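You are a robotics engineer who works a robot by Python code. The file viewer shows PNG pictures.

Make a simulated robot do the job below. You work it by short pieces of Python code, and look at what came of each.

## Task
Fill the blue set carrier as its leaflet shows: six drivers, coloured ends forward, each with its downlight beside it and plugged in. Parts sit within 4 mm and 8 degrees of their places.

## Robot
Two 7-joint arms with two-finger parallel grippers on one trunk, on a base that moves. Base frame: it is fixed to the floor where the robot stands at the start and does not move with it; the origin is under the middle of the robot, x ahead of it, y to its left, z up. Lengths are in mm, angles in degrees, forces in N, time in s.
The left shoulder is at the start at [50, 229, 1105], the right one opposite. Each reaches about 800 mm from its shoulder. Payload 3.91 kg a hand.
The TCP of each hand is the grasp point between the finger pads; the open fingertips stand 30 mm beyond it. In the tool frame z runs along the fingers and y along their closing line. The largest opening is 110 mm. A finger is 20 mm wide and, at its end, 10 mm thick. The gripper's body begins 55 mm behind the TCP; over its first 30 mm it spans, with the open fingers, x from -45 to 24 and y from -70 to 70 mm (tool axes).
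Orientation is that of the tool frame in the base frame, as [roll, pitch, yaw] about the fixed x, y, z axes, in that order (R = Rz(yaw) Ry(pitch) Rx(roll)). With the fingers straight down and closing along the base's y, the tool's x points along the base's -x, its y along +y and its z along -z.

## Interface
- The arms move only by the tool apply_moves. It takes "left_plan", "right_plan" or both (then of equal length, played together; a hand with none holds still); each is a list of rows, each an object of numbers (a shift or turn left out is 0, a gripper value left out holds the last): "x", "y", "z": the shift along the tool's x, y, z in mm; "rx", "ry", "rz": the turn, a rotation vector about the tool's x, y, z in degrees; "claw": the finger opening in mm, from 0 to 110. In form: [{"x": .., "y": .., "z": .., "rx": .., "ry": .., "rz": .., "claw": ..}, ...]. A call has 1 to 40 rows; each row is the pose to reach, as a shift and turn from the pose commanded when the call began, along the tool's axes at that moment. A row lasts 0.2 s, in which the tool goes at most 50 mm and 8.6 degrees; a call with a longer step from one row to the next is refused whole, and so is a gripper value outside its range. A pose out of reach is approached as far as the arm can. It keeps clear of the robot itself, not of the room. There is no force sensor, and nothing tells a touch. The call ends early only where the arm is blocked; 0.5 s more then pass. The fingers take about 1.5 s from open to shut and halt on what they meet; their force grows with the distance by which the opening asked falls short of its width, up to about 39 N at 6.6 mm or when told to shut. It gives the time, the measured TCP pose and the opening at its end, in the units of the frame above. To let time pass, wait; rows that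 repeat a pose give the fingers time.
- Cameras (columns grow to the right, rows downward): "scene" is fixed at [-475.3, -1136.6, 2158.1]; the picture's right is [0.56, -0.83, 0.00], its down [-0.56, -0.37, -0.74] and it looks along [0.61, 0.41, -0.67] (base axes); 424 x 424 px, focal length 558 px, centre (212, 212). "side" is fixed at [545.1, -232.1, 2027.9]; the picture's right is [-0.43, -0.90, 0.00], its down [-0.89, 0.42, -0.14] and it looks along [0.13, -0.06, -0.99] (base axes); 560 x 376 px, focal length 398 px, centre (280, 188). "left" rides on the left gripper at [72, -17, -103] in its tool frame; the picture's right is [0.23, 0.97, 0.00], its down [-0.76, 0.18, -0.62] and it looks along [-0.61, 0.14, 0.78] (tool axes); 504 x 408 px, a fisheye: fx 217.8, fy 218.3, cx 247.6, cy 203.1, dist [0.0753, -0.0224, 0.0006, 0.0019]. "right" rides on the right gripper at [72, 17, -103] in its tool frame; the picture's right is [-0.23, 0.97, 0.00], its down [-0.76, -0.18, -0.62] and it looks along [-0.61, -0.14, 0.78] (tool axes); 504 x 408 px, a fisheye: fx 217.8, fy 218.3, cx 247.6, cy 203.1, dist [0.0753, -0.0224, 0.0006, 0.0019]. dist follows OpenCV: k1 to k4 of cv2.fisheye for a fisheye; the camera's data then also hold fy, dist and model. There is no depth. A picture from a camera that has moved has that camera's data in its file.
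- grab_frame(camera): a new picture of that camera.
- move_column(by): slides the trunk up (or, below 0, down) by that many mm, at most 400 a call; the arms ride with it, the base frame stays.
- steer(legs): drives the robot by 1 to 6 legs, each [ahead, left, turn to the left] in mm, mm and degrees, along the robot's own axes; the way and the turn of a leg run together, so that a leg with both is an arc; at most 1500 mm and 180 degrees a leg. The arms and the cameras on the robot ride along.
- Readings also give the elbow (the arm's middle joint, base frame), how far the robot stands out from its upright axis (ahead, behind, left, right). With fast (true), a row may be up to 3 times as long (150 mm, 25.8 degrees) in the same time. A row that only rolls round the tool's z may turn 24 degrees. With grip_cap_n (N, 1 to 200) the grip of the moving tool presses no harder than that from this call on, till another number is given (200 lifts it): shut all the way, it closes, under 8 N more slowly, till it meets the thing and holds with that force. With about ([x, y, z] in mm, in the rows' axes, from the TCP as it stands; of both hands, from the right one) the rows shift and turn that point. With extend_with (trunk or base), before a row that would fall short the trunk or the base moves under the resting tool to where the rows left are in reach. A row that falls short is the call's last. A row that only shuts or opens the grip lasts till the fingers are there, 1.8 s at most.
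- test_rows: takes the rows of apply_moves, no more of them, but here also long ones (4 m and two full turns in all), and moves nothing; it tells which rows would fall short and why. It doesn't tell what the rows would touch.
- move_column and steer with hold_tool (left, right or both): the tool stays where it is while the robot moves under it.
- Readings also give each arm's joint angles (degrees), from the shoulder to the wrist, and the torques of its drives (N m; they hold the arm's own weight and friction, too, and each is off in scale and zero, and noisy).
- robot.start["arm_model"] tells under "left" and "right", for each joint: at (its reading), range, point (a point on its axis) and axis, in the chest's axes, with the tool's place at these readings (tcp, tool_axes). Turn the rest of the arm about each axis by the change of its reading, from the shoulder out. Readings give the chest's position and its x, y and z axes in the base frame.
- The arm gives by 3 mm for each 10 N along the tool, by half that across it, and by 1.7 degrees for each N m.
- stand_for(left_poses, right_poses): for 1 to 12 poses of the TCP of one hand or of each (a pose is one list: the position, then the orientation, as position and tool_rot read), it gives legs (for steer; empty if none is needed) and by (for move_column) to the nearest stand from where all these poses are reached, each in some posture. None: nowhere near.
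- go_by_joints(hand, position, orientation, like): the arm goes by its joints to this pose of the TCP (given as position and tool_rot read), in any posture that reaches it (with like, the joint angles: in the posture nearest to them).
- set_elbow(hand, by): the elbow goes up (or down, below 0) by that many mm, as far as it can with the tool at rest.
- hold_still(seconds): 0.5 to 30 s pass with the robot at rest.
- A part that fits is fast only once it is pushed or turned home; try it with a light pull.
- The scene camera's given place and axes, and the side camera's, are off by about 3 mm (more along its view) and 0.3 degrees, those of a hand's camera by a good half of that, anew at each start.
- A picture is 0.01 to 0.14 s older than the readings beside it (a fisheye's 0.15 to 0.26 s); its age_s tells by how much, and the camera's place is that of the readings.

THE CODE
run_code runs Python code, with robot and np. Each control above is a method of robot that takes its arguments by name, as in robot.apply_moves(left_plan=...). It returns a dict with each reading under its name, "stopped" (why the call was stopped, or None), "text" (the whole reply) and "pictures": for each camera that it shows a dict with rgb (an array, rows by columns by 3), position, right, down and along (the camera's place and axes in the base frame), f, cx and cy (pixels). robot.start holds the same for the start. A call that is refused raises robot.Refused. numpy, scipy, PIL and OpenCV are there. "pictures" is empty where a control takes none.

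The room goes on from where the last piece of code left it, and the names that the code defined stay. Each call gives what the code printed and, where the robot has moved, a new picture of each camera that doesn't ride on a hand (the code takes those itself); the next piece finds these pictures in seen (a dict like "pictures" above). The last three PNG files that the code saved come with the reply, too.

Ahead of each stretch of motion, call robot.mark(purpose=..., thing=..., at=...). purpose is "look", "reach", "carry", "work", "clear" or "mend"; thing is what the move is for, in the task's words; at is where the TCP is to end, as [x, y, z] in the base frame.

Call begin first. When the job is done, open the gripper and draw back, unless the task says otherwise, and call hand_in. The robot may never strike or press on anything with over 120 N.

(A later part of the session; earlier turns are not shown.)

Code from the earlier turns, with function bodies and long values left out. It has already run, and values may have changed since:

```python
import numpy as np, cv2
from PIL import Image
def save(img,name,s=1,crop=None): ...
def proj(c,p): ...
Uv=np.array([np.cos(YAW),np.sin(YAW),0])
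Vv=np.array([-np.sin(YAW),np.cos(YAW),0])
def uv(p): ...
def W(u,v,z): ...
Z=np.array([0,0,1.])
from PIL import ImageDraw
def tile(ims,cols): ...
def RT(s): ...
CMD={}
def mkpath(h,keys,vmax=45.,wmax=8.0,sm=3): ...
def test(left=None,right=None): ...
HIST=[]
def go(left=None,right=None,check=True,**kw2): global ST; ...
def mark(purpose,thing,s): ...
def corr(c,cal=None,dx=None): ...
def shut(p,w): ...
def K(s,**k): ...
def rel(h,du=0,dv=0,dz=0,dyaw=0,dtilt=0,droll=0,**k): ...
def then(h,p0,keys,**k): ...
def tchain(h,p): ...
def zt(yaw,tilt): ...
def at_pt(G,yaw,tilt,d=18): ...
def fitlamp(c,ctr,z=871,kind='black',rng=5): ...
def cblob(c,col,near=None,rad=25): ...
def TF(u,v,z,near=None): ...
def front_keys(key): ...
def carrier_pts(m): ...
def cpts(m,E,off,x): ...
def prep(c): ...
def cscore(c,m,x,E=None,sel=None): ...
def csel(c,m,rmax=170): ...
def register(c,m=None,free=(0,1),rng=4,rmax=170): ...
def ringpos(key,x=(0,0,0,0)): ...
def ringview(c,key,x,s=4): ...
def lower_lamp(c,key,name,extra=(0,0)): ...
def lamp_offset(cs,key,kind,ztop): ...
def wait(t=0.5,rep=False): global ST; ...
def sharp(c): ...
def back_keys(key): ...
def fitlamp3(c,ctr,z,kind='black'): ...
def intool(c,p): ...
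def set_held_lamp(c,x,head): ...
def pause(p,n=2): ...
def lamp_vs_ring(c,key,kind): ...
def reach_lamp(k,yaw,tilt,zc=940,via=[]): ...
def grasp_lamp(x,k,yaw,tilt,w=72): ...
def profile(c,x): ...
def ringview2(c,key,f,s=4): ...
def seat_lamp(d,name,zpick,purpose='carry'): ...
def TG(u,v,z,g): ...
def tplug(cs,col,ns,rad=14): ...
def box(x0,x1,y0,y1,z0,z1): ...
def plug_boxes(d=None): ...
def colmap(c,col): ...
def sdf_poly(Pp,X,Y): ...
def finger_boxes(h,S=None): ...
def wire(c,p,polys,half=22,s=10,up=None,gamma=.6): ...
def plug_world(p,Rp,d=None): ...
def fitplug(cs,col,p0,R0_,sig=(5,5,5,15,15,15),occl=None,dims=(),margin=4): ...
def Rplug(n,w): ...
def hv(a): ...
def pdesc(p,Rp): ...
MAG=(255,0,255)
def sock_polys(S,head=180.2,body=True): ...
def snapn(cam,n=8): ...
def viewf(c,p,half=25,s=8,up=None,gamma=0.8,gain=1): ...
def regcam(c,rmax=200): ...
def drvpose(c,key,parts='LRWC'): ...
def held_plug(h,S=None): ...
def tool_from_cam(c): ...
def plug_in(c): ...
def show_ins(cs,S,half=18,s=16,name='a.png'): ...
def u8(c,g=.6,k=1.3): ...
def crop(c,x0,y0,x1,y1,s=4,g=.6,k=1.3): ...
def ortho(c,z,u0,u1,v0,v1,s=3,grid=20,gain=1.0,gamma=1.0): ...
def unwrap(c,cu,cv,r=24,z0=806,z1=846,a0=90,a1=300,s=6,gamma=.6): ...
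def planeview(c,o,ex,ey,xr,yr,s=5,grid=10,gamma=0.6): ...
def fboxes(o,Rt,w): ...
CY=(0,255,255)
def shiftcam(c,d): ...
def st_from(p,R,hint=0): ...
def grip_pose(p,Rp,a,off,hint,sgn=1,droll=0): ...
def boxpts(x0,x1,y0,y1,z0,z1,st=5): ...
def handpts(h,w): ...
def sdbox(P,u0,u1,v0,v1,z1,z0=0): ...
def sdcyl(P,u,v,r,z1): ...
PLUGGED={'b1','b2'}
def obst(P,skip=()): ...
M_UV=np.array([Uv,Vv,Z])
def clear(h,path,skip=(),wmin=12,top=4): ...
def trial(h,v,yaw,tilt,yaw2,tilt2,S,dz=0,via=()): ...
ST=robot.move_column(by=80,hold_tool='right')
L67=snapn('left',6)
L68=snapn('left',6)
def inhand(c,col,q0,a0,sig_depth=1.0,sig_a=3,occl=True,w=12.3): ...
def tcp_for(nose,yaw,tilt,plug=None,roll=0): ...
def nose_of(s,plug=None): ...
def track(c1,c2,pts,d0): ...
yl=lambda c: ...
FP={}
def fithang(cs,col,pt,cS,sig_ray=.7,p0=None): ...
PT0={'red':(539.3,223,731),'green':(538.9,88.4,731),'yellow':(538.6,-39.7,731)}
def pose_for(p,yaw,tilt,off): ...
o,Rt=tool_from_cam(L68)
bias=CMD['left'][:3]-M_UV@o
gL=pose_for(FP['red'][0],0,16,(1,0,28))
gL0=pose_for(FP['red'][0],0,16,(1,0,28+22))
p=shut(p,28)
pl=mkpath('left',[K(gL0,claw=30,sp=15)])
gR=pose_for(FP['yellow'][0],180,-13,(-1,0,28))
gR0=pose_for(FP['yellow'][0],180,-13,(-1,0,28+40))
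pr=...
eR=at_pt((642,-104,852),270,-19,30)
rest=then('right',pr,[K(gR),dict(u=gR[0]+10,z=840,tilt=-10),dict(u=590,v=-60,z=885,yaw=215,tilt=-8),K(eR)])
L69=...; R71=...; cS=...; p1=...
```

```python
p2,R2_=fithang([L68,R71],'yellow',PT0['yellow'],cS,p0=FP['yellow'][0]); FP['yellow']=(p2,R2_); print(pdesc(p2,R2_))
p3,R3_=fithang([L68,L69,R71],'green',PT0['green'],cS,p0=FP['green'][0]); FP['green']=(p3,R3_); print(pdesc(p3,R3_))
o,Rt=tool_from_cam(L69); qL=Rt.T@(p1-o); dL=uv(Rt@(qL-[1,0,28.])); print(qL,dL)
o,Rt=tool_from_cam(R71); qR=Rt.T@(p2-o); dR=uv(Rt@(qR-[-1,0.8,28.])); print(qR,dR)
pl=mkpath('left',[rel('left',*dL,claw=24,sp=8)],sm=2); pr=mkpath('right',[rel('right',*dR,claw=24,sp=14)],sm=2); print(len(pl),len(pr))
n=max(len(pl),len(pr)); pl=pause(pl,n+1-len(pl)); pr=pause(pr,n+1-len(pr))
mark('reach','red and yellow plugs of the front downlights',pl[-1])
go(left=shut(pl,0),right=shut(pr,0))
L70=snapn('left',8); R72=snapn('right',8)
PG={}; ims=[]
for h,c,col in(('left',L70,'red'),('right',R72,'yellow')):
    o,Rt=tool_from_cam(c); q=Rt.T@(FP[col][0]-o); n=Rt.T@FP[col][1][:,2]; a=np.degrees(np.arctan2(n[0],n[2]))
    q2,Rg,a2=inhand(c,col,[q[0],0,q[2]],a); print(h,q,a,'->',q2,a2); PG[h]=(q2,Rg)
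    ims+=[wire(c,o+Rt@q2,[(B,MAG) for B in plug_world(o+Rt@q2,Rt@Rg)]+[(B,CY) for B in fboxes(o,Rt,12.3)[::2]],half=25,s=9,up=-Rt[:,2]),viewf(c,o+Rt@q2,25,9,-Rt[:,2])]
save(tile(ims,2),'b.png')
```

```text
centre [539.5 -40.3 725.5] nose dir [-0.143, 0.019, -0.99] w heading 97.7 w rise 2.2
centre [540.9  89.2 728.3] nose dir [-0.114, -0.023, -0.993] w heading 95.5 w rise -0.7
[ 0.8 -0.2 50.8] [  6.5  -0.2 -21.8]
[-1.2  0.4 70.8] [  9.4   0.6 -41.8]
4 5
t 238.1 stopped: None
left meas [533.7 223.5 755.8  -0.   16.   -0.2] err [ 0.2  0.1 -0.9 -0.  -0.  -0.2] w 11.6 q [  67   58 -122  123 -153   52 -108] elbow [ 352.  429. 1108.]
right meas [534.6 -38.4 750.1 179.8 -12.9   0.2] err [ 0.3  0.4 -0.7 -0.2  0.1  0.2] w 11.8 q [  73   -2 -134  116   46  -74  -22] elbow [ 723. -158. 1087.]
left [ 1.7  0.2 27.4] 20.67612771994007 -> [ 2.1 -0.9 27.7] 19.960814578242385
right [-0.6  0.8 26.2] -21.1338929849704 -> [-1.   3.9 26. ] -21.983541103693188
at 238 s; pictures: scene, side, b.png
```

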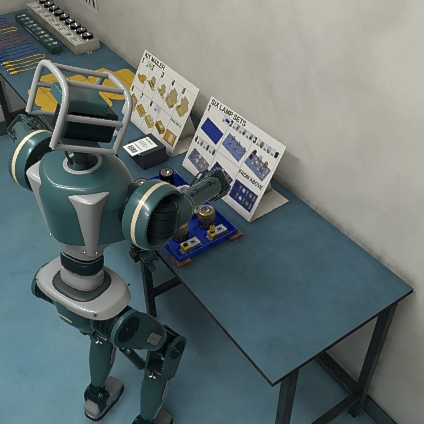

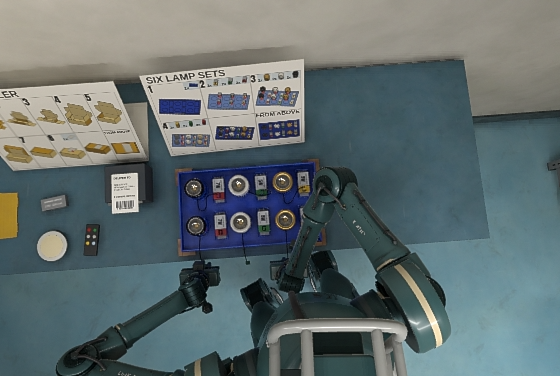

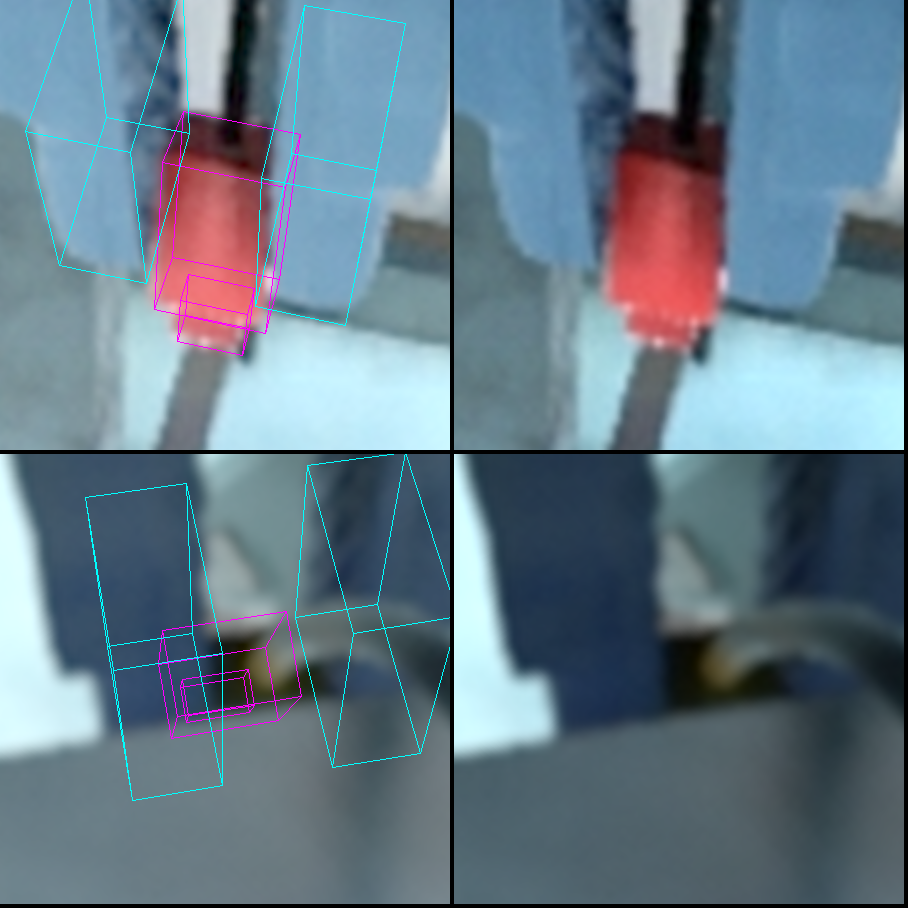

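```python
ar=np.radians(-21.1); PG['right']=(np.array([-.6,.7,26.2]),Rplug([np.sin(ar),0,np.cos(ar)],[0,1.,0]))
ar=np.radians(20.4); PG['left']=(np.array([2.0,-.4,27.6]),Rplug([np.sin(ar),0,np.cos(ar)],[0,1.,0]))
SF1=np.array([639.6,154.9,831.6]); SF3=np.array([642.0,-103.9,831.6]); SF2=np.array([641.1,25.6,831.6])
gl,gr=PG['left'],PG['right']
pl=mkpath('left',[K(tcp_for((543,222,795),2,14,gl),sp=35),K(tcp_for((568,200,842),35,15,gl)),K(tcp_for((620,165,844),75,19,gl)),K(tcp_for(SF1+[.7,.7,8],90,20.4,gl),sp=12)])
pr=mkpath('right',[K(tcp_for((543,-42,795),182,-12,gr),sp=35),K(tcp_for((568,-62,842),213,-10,gr)),K(tcp_for((620,-95,844),255,-17,gr)),K(tcp_for(SF3+[.7,0,8],270,-21.1,gr),sp=12)])
print(len(pl),len(pr),clear('left',pl),clear('right',pr))
for a,b in zip(pl,pr): print(np.round(nose_of(a,gl)),np.round(nose_of(b,gr)))
test(left=pl,right=pr)
```

```text
16 17 [(('fingers', 'table'), (5.1, 2)), (('fingers', 'wallF'), (20.5, 5)), (('fingers', 'sockf1'), (21.0, 15)), (('fingers', 'lampf2'), (21.2, 15))] [(('fingers', 'table'), (6.7, 2)), (('fingers', 'wallF'), (18.8, 5)), (('fingers', 'sockf3'), (19.1, 16)), (('cam', 'lampf3'), (21.3, 0))]
[538. 223. 721.] [538. -40. 716.]
[540. 222. 746.] [539. -40. 740.]
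[542. 222. 778.] [541. -41. 772.]
[546. 219. 800.] [545. -44. 796.]
[552. 214. 812.] [550. -48. 810.]
[558. 208. 823.] [557. -53. 821.]
[563. 203. 834.] [563. -57. 832.]
[571. 197. 841.] [570. -63. 840.]
[581. 191. 842.] [579. -69. 842.]
[591. 184. 842.] [589. -75. 842.]
[601. 177. 843.] [598. -80. 843.]
[611. 170. 843.] [607. -86. 843.]
[621. 164. 843.] [615. -92. 843.]
[631. 160. 841.] [624. -96. 843.]
[638. 157. 840.] [ 634. -100.  841.]
[640. 156. 840.] [ 640. -103.  840.]
test 17 rows: every row is in reach
at 238 s; pictures: scene, side
```

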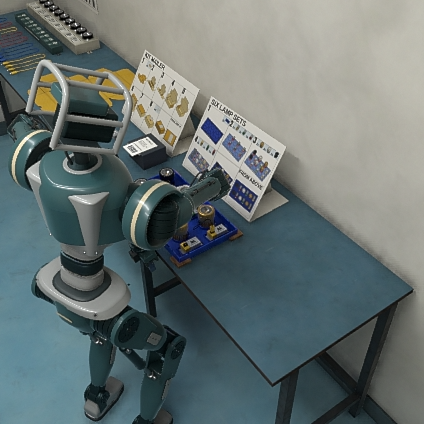

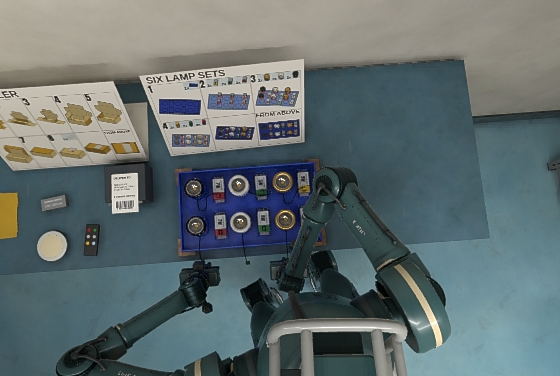

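```python
pl=mkpath('left',[K(tcp_for((536,222,800),2,14,gl),sp=35),K(tcp_for((566,200,843),35,15,gl)),K(tcp_for((620,165,844),75,19,gl)),K(tcp_for(SF1+[.7,.7,8],90,20.4,gl),sp=12)])
pr=mkpath('right',[K(tcp_for((536,-42,800),182,-12,gr),sp=35),K(tcp_for((566,-62,843),213,-10,gr)),K(tcp_for((620,-95,844),255,-17,gr)),K(tcp_for(SF3+[.7,0,8],270,-21.1,gr),sp=12)])
print(len(pl),len(pr),clear('left',pl)[:1],clear('right',pr)[:1])
mark('carry','red and yellow plugs of the front downlights',pl[-1])
go(left=pause(pl,1),right=pause(pr,1))
L71=snapn('left',8); R73=snapn('right',8); cS=snapn('side',12)
save(tile([u8(L71),u8(R73)],2),'c.png')
rL=regcam(L71); rR=regcam(R73); print(rL['off'],rR['off'])
PLUG=gl; show_ins([rL],SF1,half=24,s=12,name='a.png'); PLUG=gr; show_ins([rR],SF3,half=24,s=12,name='b.png')
```

```text
16 17 [(('fingers', 'table'), (10.8, 2))] [(('fingers', 'table'), (11.9, 2))]
t 242.0 stopped: None
left meas [640.  146.9 883.9  90.   20.4   0.1] err [ 0.1 -1.  -0.3  0.   0.   0.1] w 11.6 q [  74   26  -97  112 -118  101  -23] elbow [ 507.  347. 1112.]
right meas [ 641.5 -111.6  882.4  269.8  -21.4    0.3] err [-0.5  1.2  0.1 -0.2 -0.3  0.3] w 11.8 q [ 105   44 -142  139   46  -38 -138] elbow [ 749. -398. 1236.]
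[-0.3  3.2  0.7] [-0.1  1.1  2.8]
centre [639.9 151.3 856.3] nose dir [0.001, 0.0, -1.0] w heading 180.0 w rise -0.1 nose tip - socket [ 0.3 -3.6  6.7]
centre [ 640.5 -103.9  857.8] nose dir [-0.003, 0.004, -1.0] w heading -0.2 w rise -0.2 nose tip - socket [-1.5  0.1  8.2]
at 242 s; pictures: scene, side, c.png, a.png, b.png
```

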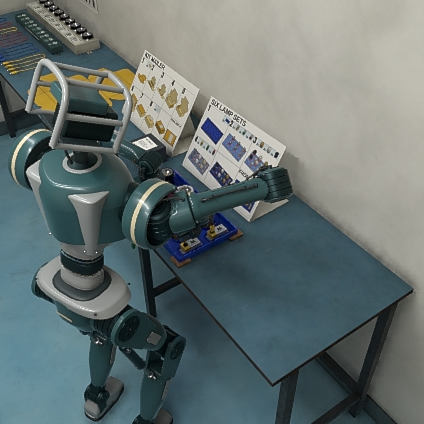

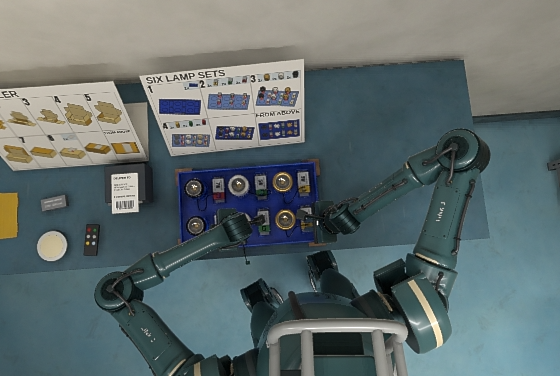

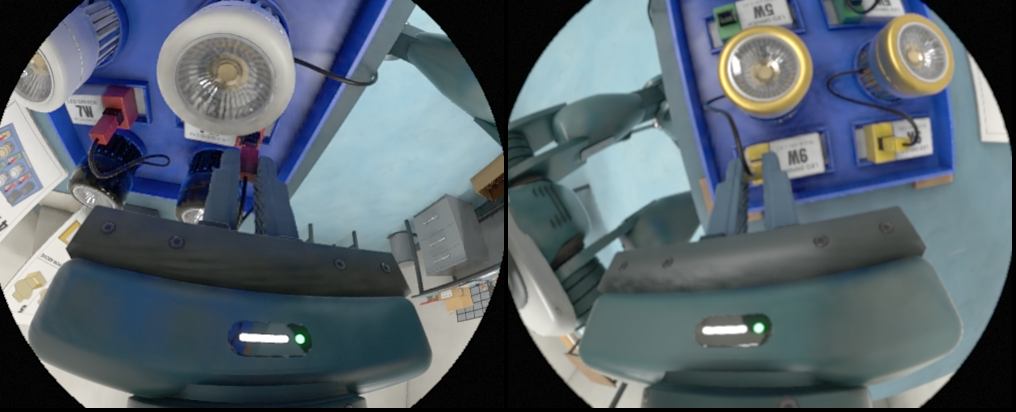

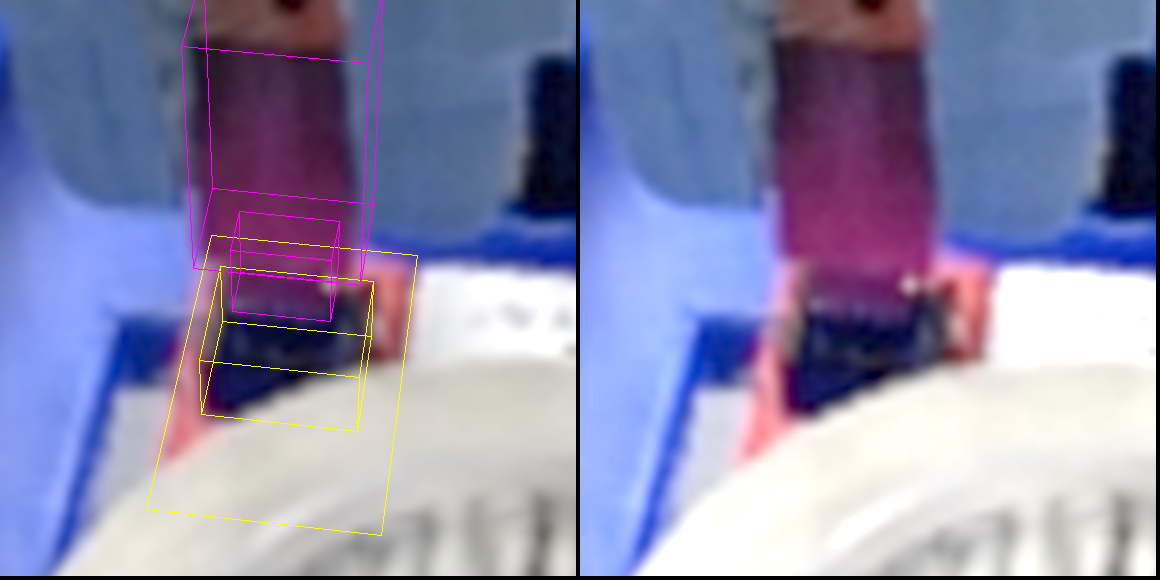

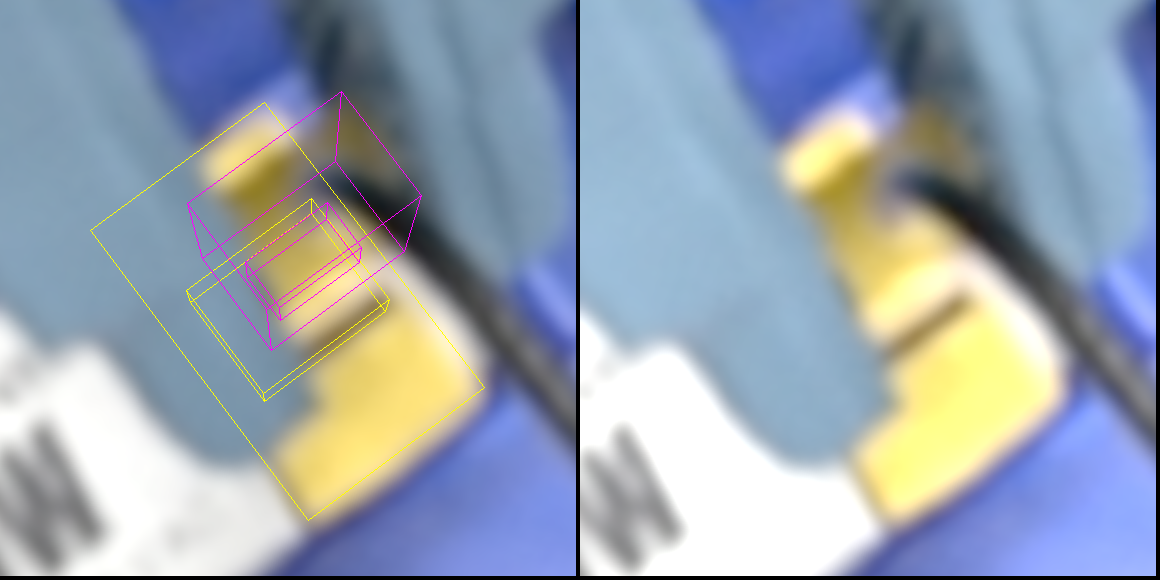

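```python
pl=mkpath('left',[rel('left',dv=2.3,du=-.2,dz=-3.5,sp=3.5),rel('left',dv=2.3,du=-.2,dz=-13.5,sp=3.5)],sm=2)
pr=mkpath('right',[rel('right',dv=-1.4,du=1.5,dz=-3.5,sp=3.5),rel('right',dv=-1.4,du=1.5,dz=-14,sp=3.5)],sm=2)
mark('work','red and yellow plugs of the front downlights',pl[-1])
go(left=pause(pl,1),right=pause(pr,1))
for h in CMD: print(ST[h+'_joint torques'],HIST[-2][h+'_joint torques'])
L72=snapn('left',8); R74=snapn('right',8)
rL=regcam(L72); rR=regcam(R74); print(rL['off'],rR['off'])
PLUG=gl; show_ins([rL],SF1,half=24,s=12,name='a.png'); PLUG=gr; show_ins([rR],SF3,half=24,s=12,name='b.png')
```

```text
t 243.4 stopped: None
left meas [639.6 149.4 875.4  89.9  20.6   0.3] err [-0.1 -0.8  4.7 -0.1  0.2  0.3] w 11.6 q [  73   26  -98  111 -119  100  -24] elbow [ 505.  351. 1108.]
right meas [ 641.3 -113.4  870.8  269.9  -21.7    0.1] err [-2.2  0.8  2.5 -0.1 -0.6  0.1] w 11.8 q [  95   50 -134  138   47  -43 -146] elbow [ 740. -426. 1196.]
[8.17, 0.09, 3.68, -0.99, -0.25, -0.61, -0.18] [11.56, 0.41, 6.03, 0.37, -0.24, 0.38, -0.21]
[6.91, -0.02, 2.02, 0.69, 0.0, -0.17, 0.0] [9.23, -1.22, 3.82, 2.08, -0.3, 0.12, 0.08]
[-0.5  3.8  0.2] [1.2 1.5 2.2]
centre [639.8 153.9 848.1] nose dir [0.005, 0.003, -1.0] w heading 179.8 w rise -0.3 nose tip - socket [ 0.3 -1.  -1.5]
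centre [ 641.3 -105.5  846.7] nose dir [-0.002, 0.011, -1.0] w heading -0.0 w rise -0.1 nose tip - socket [-0.7 -1.4 -2.9]
at 243 s; pictures: scene, side, a.png, b.png
```

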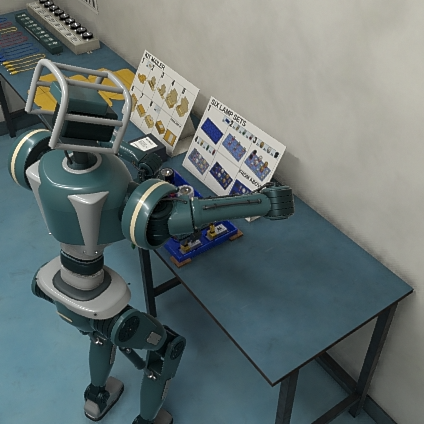

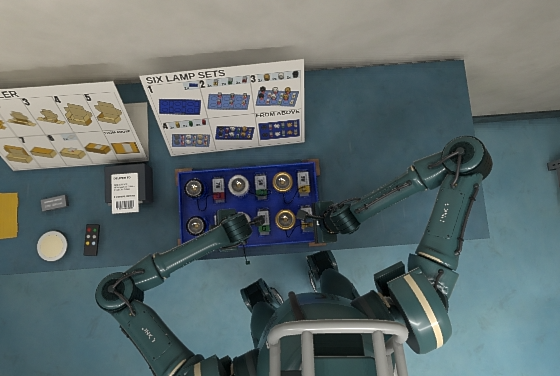

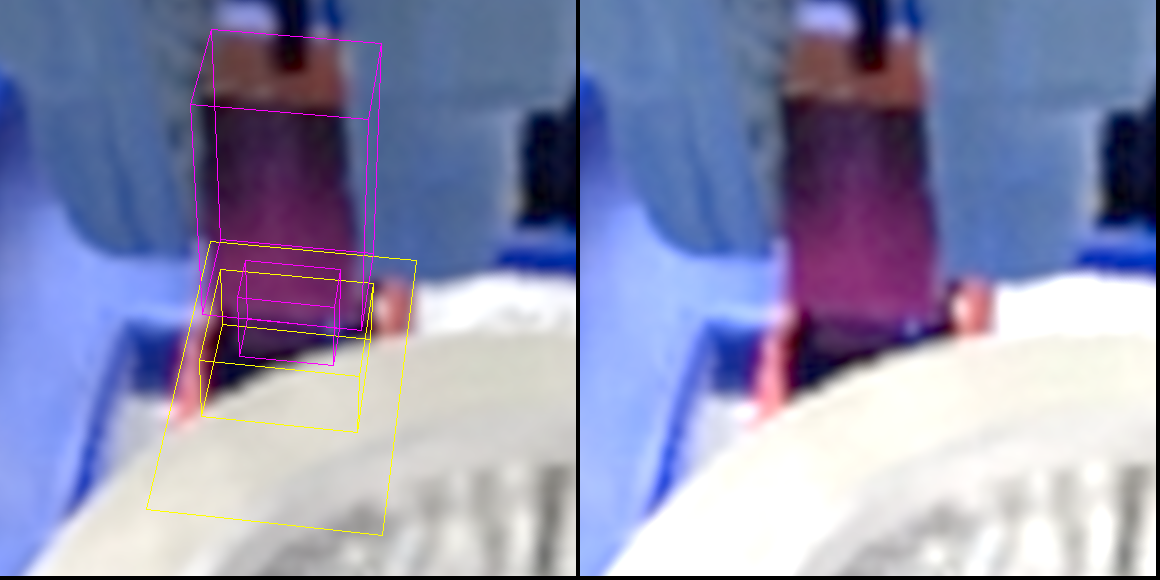

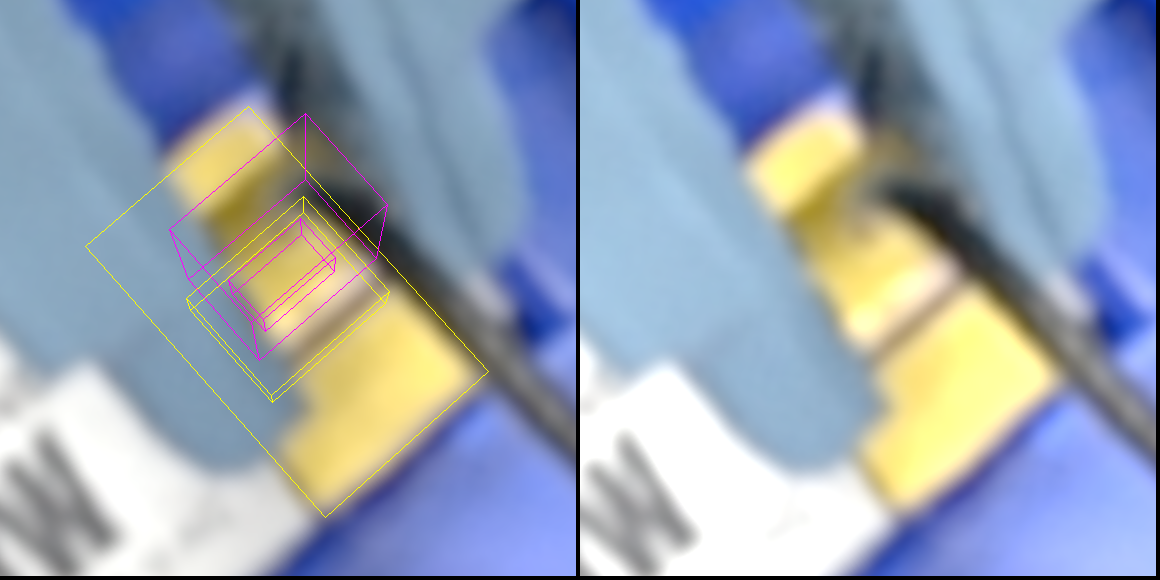

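```python
pl=mkpath('left',[rel('left',dz=-6.5,sp=3)],sm=2); pr=mkpath('right',[rel('right',dz=-7,sp=3)],sm=2)
mark('work','red and yellow plugs of the front downlights',pl[-1])
go(left=pause(pl,1),right=pause(pr,1))
for h in CMD: print(ST[h+'_joint torques'])
L73=snapn('left',8); R75=snapn('right',8)
rL=regcam(L73); rR=regcam(R75); print(rL['off'],rR['off'])
PLUG=gl; show_ins([rL],SF1,half=24,s=12,name='a.png'); PLUG=gr; show_ins([rR],SF3,half=24,s=12,name='b.png')
```

```text
t 244.5 stopped: None
left meas [638.8 147.5 871.4  90.   20.9   0.5] err [-0.9 -2.6  7.2  0.   0.5  0.5] w 11.6 q [  72   26  -99  111 -119  100  -23] elbow [ 506.  346. 1104.]
right meas [ 642.3 -113.   866.5  269.8  -21.8   -0.3] err [-1.2  1.2  5.2 -0.2 -0.7 -0.3] w 11.8 q [  94   50 -134  137   46  -43 -146] elbow [ 739. -423. 1196.]
[6.1, -0.06, 1.56, -1.5, -0.18, -1.4, -0.13]
[5.0, -0.77, 0.8, 0.5, 0.11, -0.05, 0.1]
[-0.4  3.3  1.6] [2.1 2.  2.9]
centre [639.9 153.1 844.2] nose dir [0.007, 0.01, -1.0] w heading 179.9 w rise -0.4 nose tip - socket [ 0.4 -1.6 -5.4]
centre [ 641.8 -105.4  841.7] nose dir [0.005, 0.011, -1.0] w heading -0.1 w rise 0.3 nose tip - socket [-0.1 -1.3 -7.8]
at 245 s; pictures: scene, side, a.png, b.png
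```

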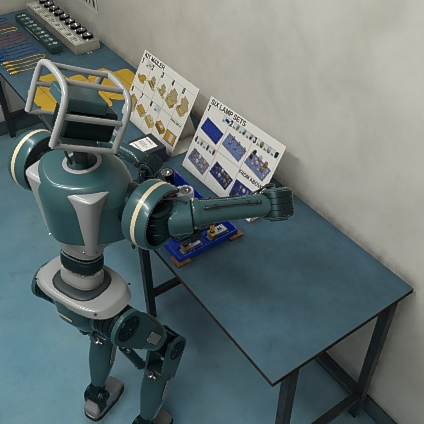

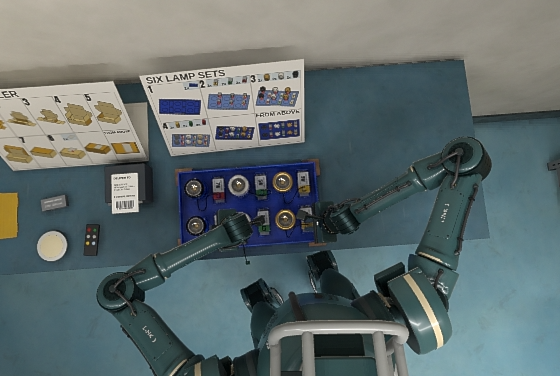

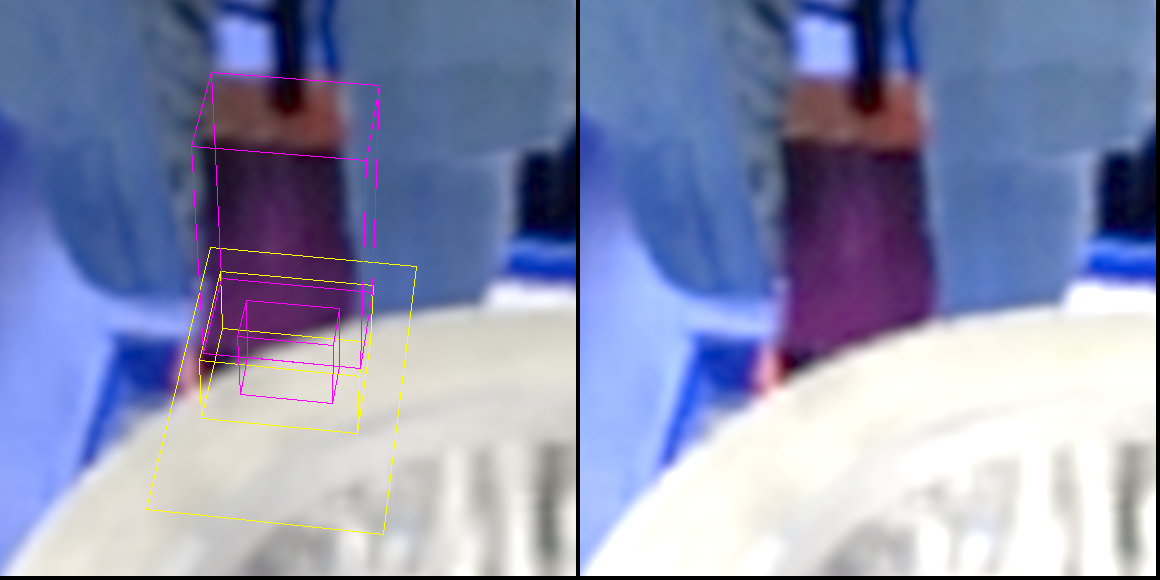

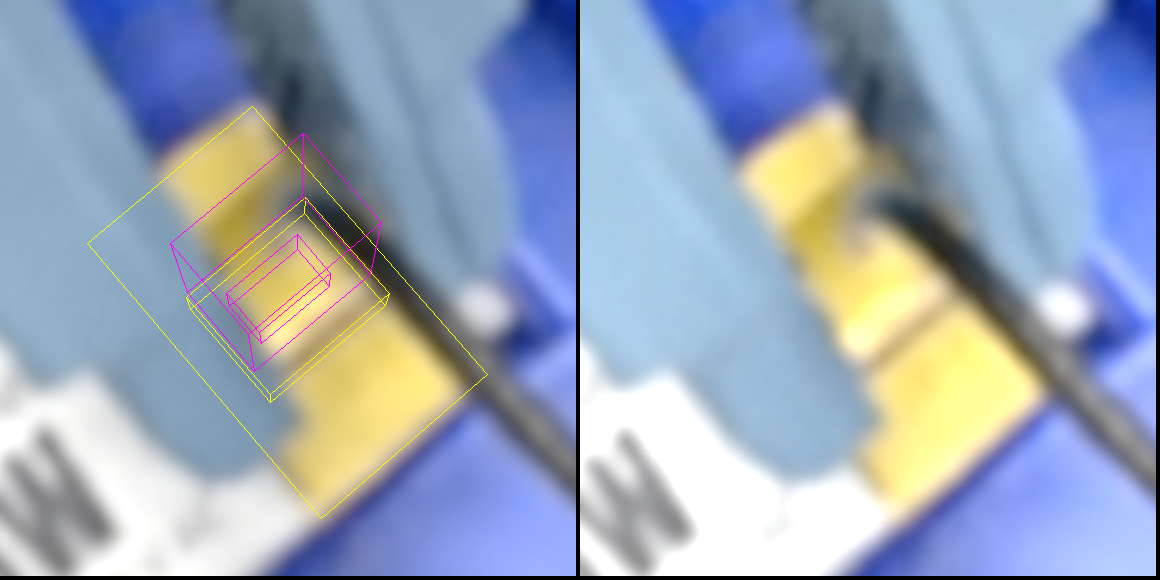

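```python
pl=mkpath('left',[rel('left',dz=-6.5,dv=-1,sp=3)],sm=2); pr=mkpath('right',[rel('right',dz=-8,sp=3.5)],sm=2)
mark('work','red and yellow plugs of the front downlights',pl[-1])
go(left=pause(pl,1),right=pause(pr,1))
for h in CMD: print(ST[h+'_joint torques'])
L74=snapn('left',8); R76=snapn('right',8)
rL=regcam(L74); rR=regcam(R76); print(rL['off'],rR['off'])
PLUG=gl; show_ins([rL],SF1,half=24,s=12,name='a.png'); PLUG=gr; show_ins([rR],SF3,half=24,s=12,name='b.png')
save(tile([viewf(L74,W(749.9,156.3,838),25,10,Z,.6,1.3),viewf(R76,W(751.5,-104,838),25,10,Z,.6,1.3)],2),'c.png')
```

```text
t 245.6 stopped: None
left meas [638.7 147.  871.   90.3  21.7   0.7] err [-1.  -2.2 13.3  0.3  1.3  0.7] w 11.6 q [  72   25  -99  110 -120  100  -23] elbow [ 507.  344. 1102.]
right meas [ 642.  -112.9  866.1  270.3  -22.1   -0.7] err [-1.5  1.3 12.8  0.3 -1.  -0.7] w 11.8 q [  94   50 -134  137   45  -43 -146] elbow [ 740. -425. 1195.]
[2.09, -0.51, -1.03, -1.13, 0.53, -2.95, -0.1]
[1.35, -1.67, -2.98, -1.12, 0.72, -0.5, 0.0]
[0.3 3.  0.5] [1.1 2.2 2. ]
centre [639.7 152.9 844.2] nose dir [0.01, 0.023, -1.0] w heading 179.9 w rise -0.6 nose tip - socket [ 0.3 -1.5 -5.4]
centre [ 641.6 -105.3  841.1] nose dir [0.011, 0.019, -1.0] w heading 0.1 w rise 0.6 nose tip - socket [-0.2 -1.1 -8.5]
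at 246 s; pictures: scene, side, a.png, b.png, c.png
```

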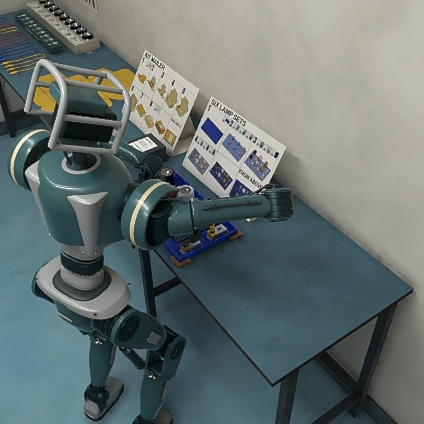

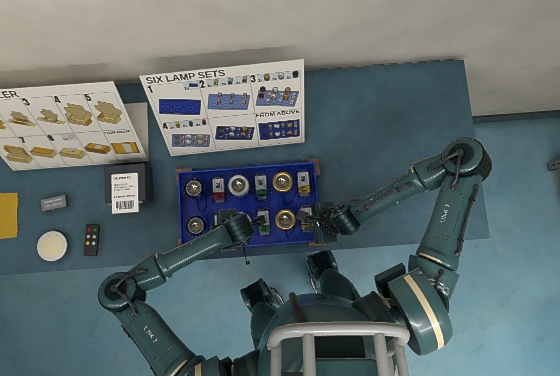

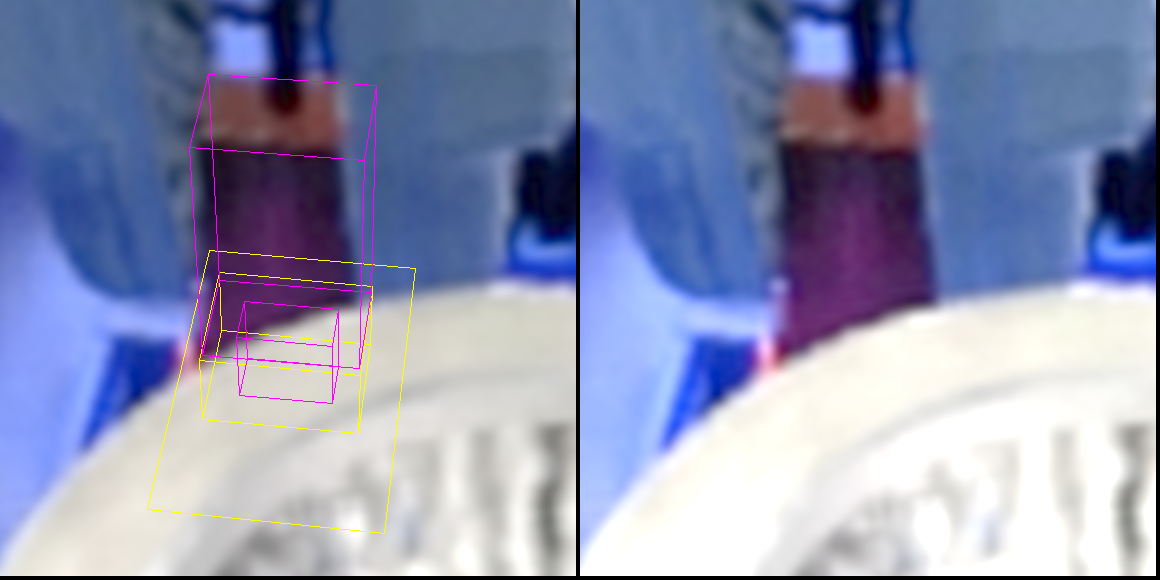

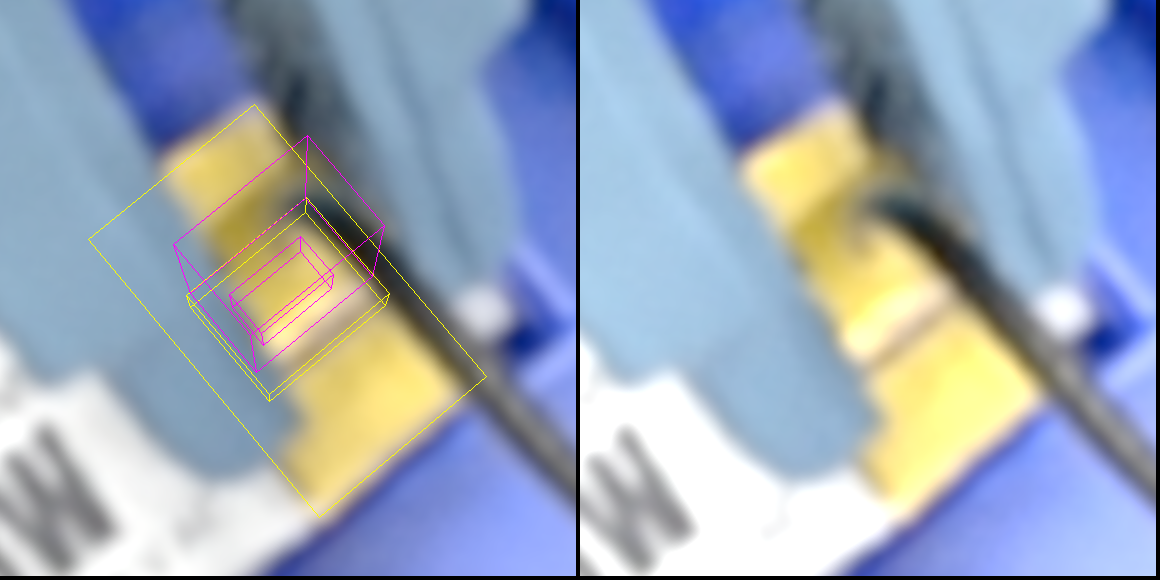

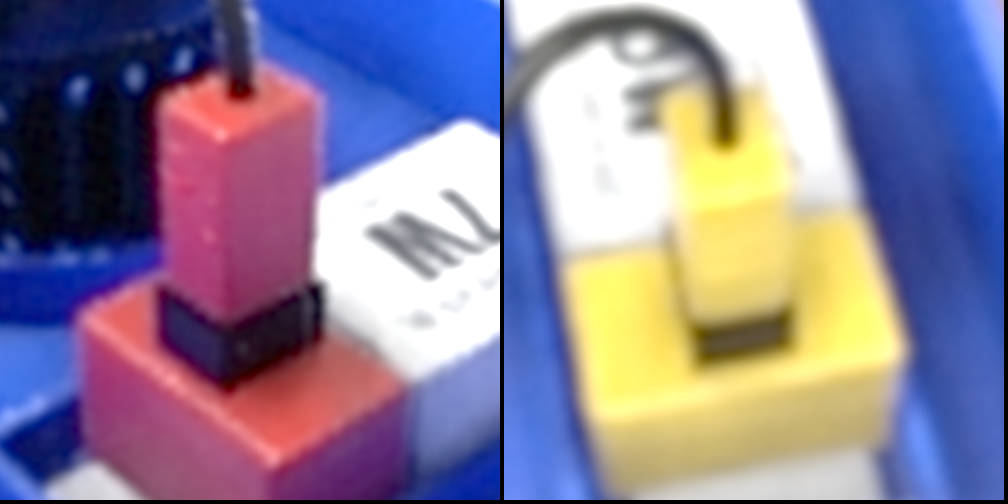

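```python
pl=mkpath('left',[K(CMD['left'],z=874.5,v=148.5,sp=9)],sm=2); pr=mkpath('right',[K(CMD['right'],z=870,sp=9)],sm=2)
mark('work','red and yellow plugs of the front downlights',pl[-1])
go(left=pause(pl,1),right=pause(pr,1))
for h in CMD: print(ST[h+'_joint torques'])
L75=snapn('left',8); R77=snapn('right',8); PLUGGED|={'f1','f3'}
save(tile([crop(L73,170,90,300,200,4),crop(L75,170,90,300,200,4),crop(R76,200,90,330,200,4),crop(R77,200,90,330,200,4)],2),'a.png')
```

```text
t 246.8 stopped: None
left meas [639.2 149.5 874.2  89.9  20.6   0.2] err [-0.5  1.  -0.3 -0.1  0.2  0.2] w 11.6 q [  73   26  -98  112 -119  100  -23] elbow [ 506.  348. 1106.]
right meas [ 642.1 -112.2  869.8  270.   -21.2    0.2] err [-1.4  2.  -0.2  0.  -0.1  0.2] w 11.8 q [  95   49 -134  138   47  -43 -146] elbow [ 740. -422. 1198.]
[11.1, -0.58, 5.93, 0.65, -0.05, -0.09, -0.24]
[9.62, -0.72, 3.96, 2.47, -0.24, 0.25, 0.08]
at 247 s; pictures: scene, side, a.png
```

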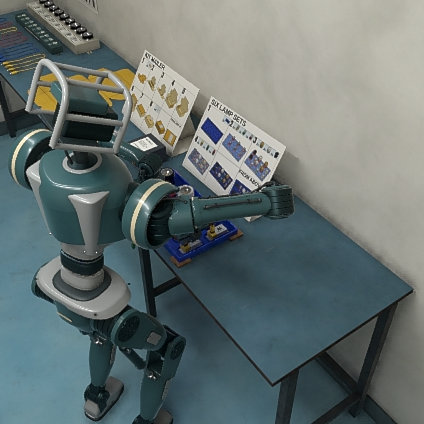

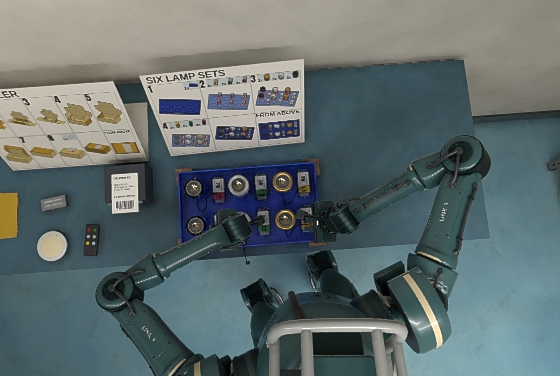

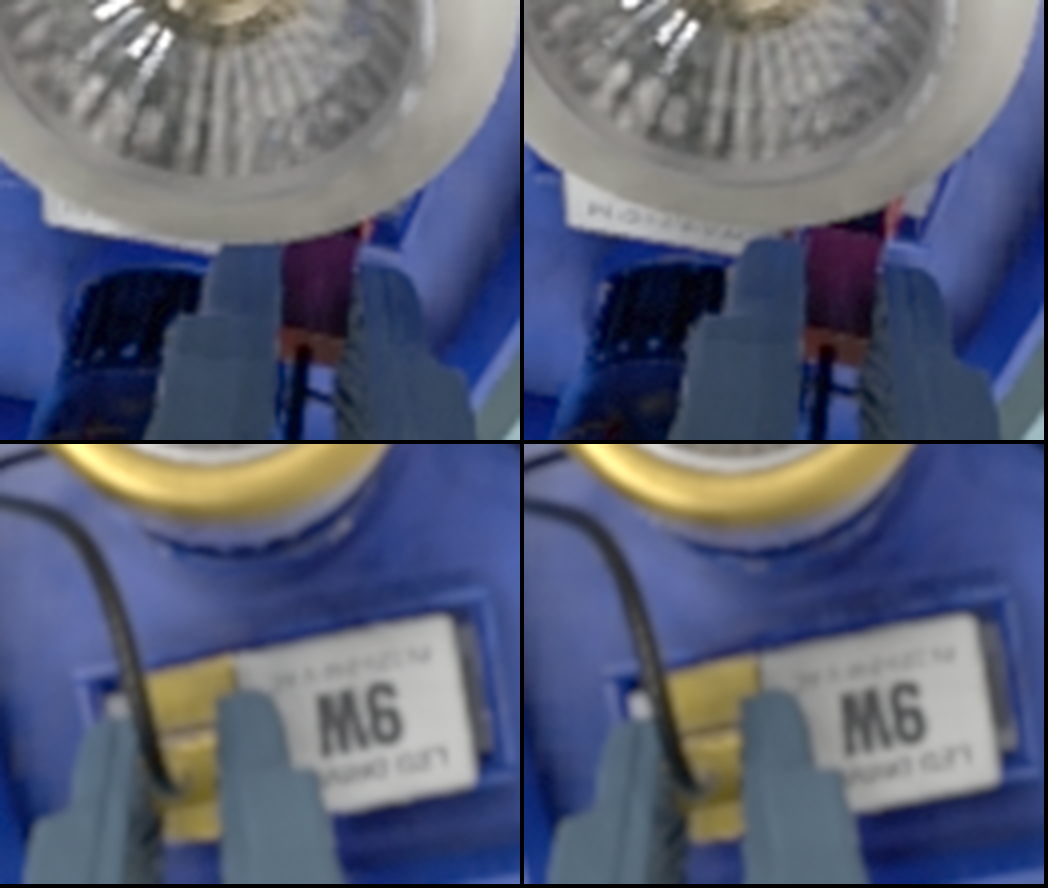

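```python
ey=(0.58*Uv+Z)/np.hypot(.58,1); O=W(900,0,800)
pics={k:v for k,v in globals().items() if isinstance(v,dict) and 'rgb' in v and v.get('cam') in('left','right') and 'position' in v and k[0] in 'LR'}
def best_for(P,n=4):
    out=[]
    for k,c in pics.items():
        px=proj(corr(c),P); d=np.linalg.norm(P-np.array(c['position'])); 
        if (P-np.array(c['position']))@np.array(c['along'])<0: continue
        if 15<px[1]<205 and np.hypot(px[0]-248,px[1]-203)<235 and abs(px[0]-250)>25: 
            nrm=np.cross(-Vv,ey); cs=abs(nrm@(P-np.array(c['position'])))/d; out.append((d/np.sqrt(cs),k))
    return sorted(out)[:n]
ims=[]
for (x,y) in((-90,62),(-226,50),(50,190)):
    P=O-x*Vv+y*ey; b=best_for(P,3); print(b)
    for _,k in b: ims.append(planeview(pics[k],O,-Vv,ey,(x-70,x+70),(y-45,y+50),s=4,grid=0,gamma=.8))
save(tile(ims,3),'a.png')
```

```text
[(np.float64(303.1263317861983), 'L61'), (np.float64(341.0651938448106), 'L60'), (np.float64(341.3119635649427), 'L60s')]
[(np.float64(269.03993691744864), 'L61'), (np.float64(278.4103157079945), 'L64'), (np.float64(278.49847306720153), 'L65')]
[(np.float64(392.6254092205228), 'R49'), (np.float64(392.6719592082855), 'R48'), (np.float64(392.6719592082855), 'Rq')]
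at 247 s; pictures: a.png
```

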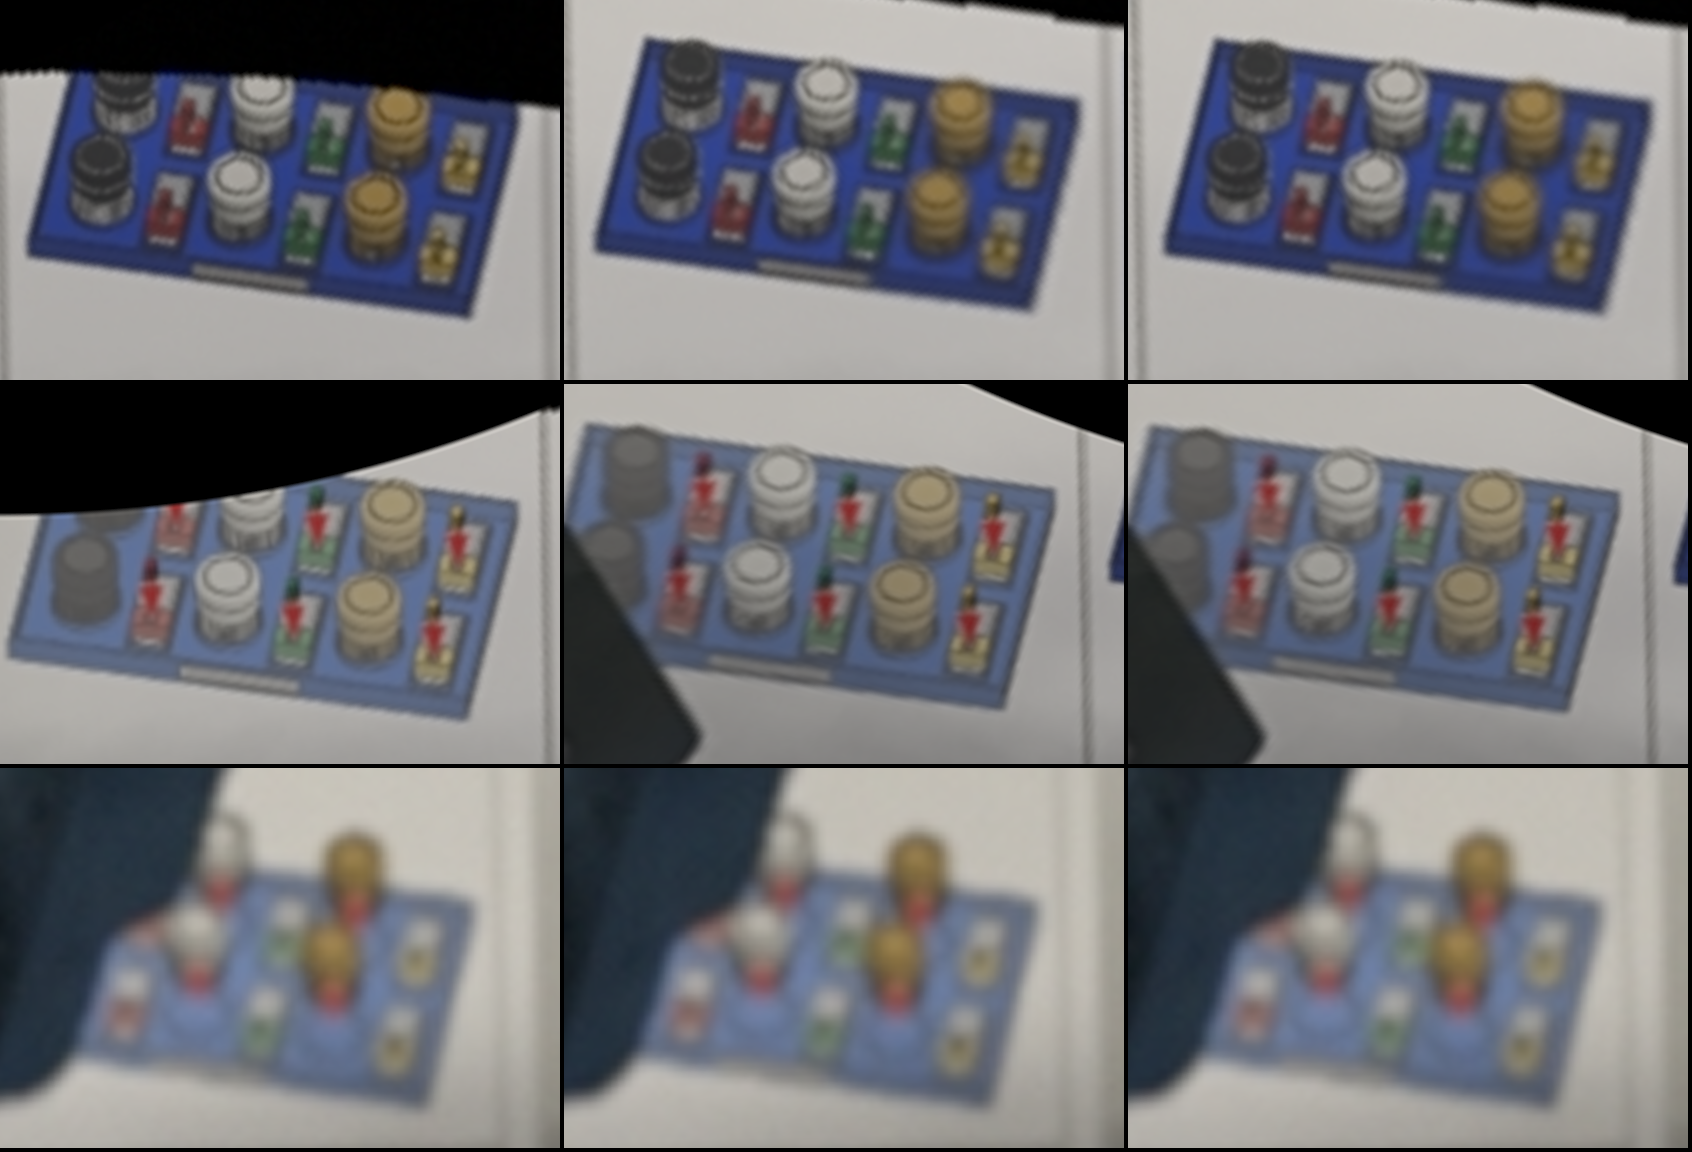

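```python
def glandview(c,cu,cv,z=820.5,s=6,gamma=.55,gain=1.5):
    im=ortho(corr(c),z,cu-62,cu+5,cv-40,cv+40,s=s,grid=0,gamma=gamma,gain=gain); I=Image.fromarray(im); d=ImageDraw.Draw(I)
    def xy(r,a): return ((40-r*np.sin(np.radians(a)))*s,(5-r*np.cos(np.radians(a)))*s)
    for a in(172,180,188): d.line([xy(38,a),xy(44,a)],fill=(255,255,0)); d.line([xy(12,a),xy(20,a)],fill=(255,255,0))
    for a in(150,165,195,210,225): d.line([xy(12,a),xy(17,a)],fill=(255,0,255))
    return np.array(I)
rL=regcam(L75); rR=regcam(R77); rL67=regcam(L67); rR73=regcam(R73); cS=snapn('side',16)
LAMP={'b1':(771.2,220),'b2':(771.4,90.2),'b3':(771.6,-39.6),'f1':(661.3,219.8),'f2':(661.5,90),'f3':(661.7,-39.8)}
ims=[glandview(rL,*LAMP['b1']),glandview(rL,*LAMP['b2']),glandview(rR,*LAMP['b3']),glandview(rL,*LAMP['f1']),glandview(rL,*LAMP['f2']),glandview(rR,*LAMP['f3'])]
save(tile(ims,3),'a.png')
save(tile([glandview(cS,*LAMP[k],gamma=.7) for k in LAMP],3),'b.png')
```

```text
at 247 s; pictures: a.png, b.png
```

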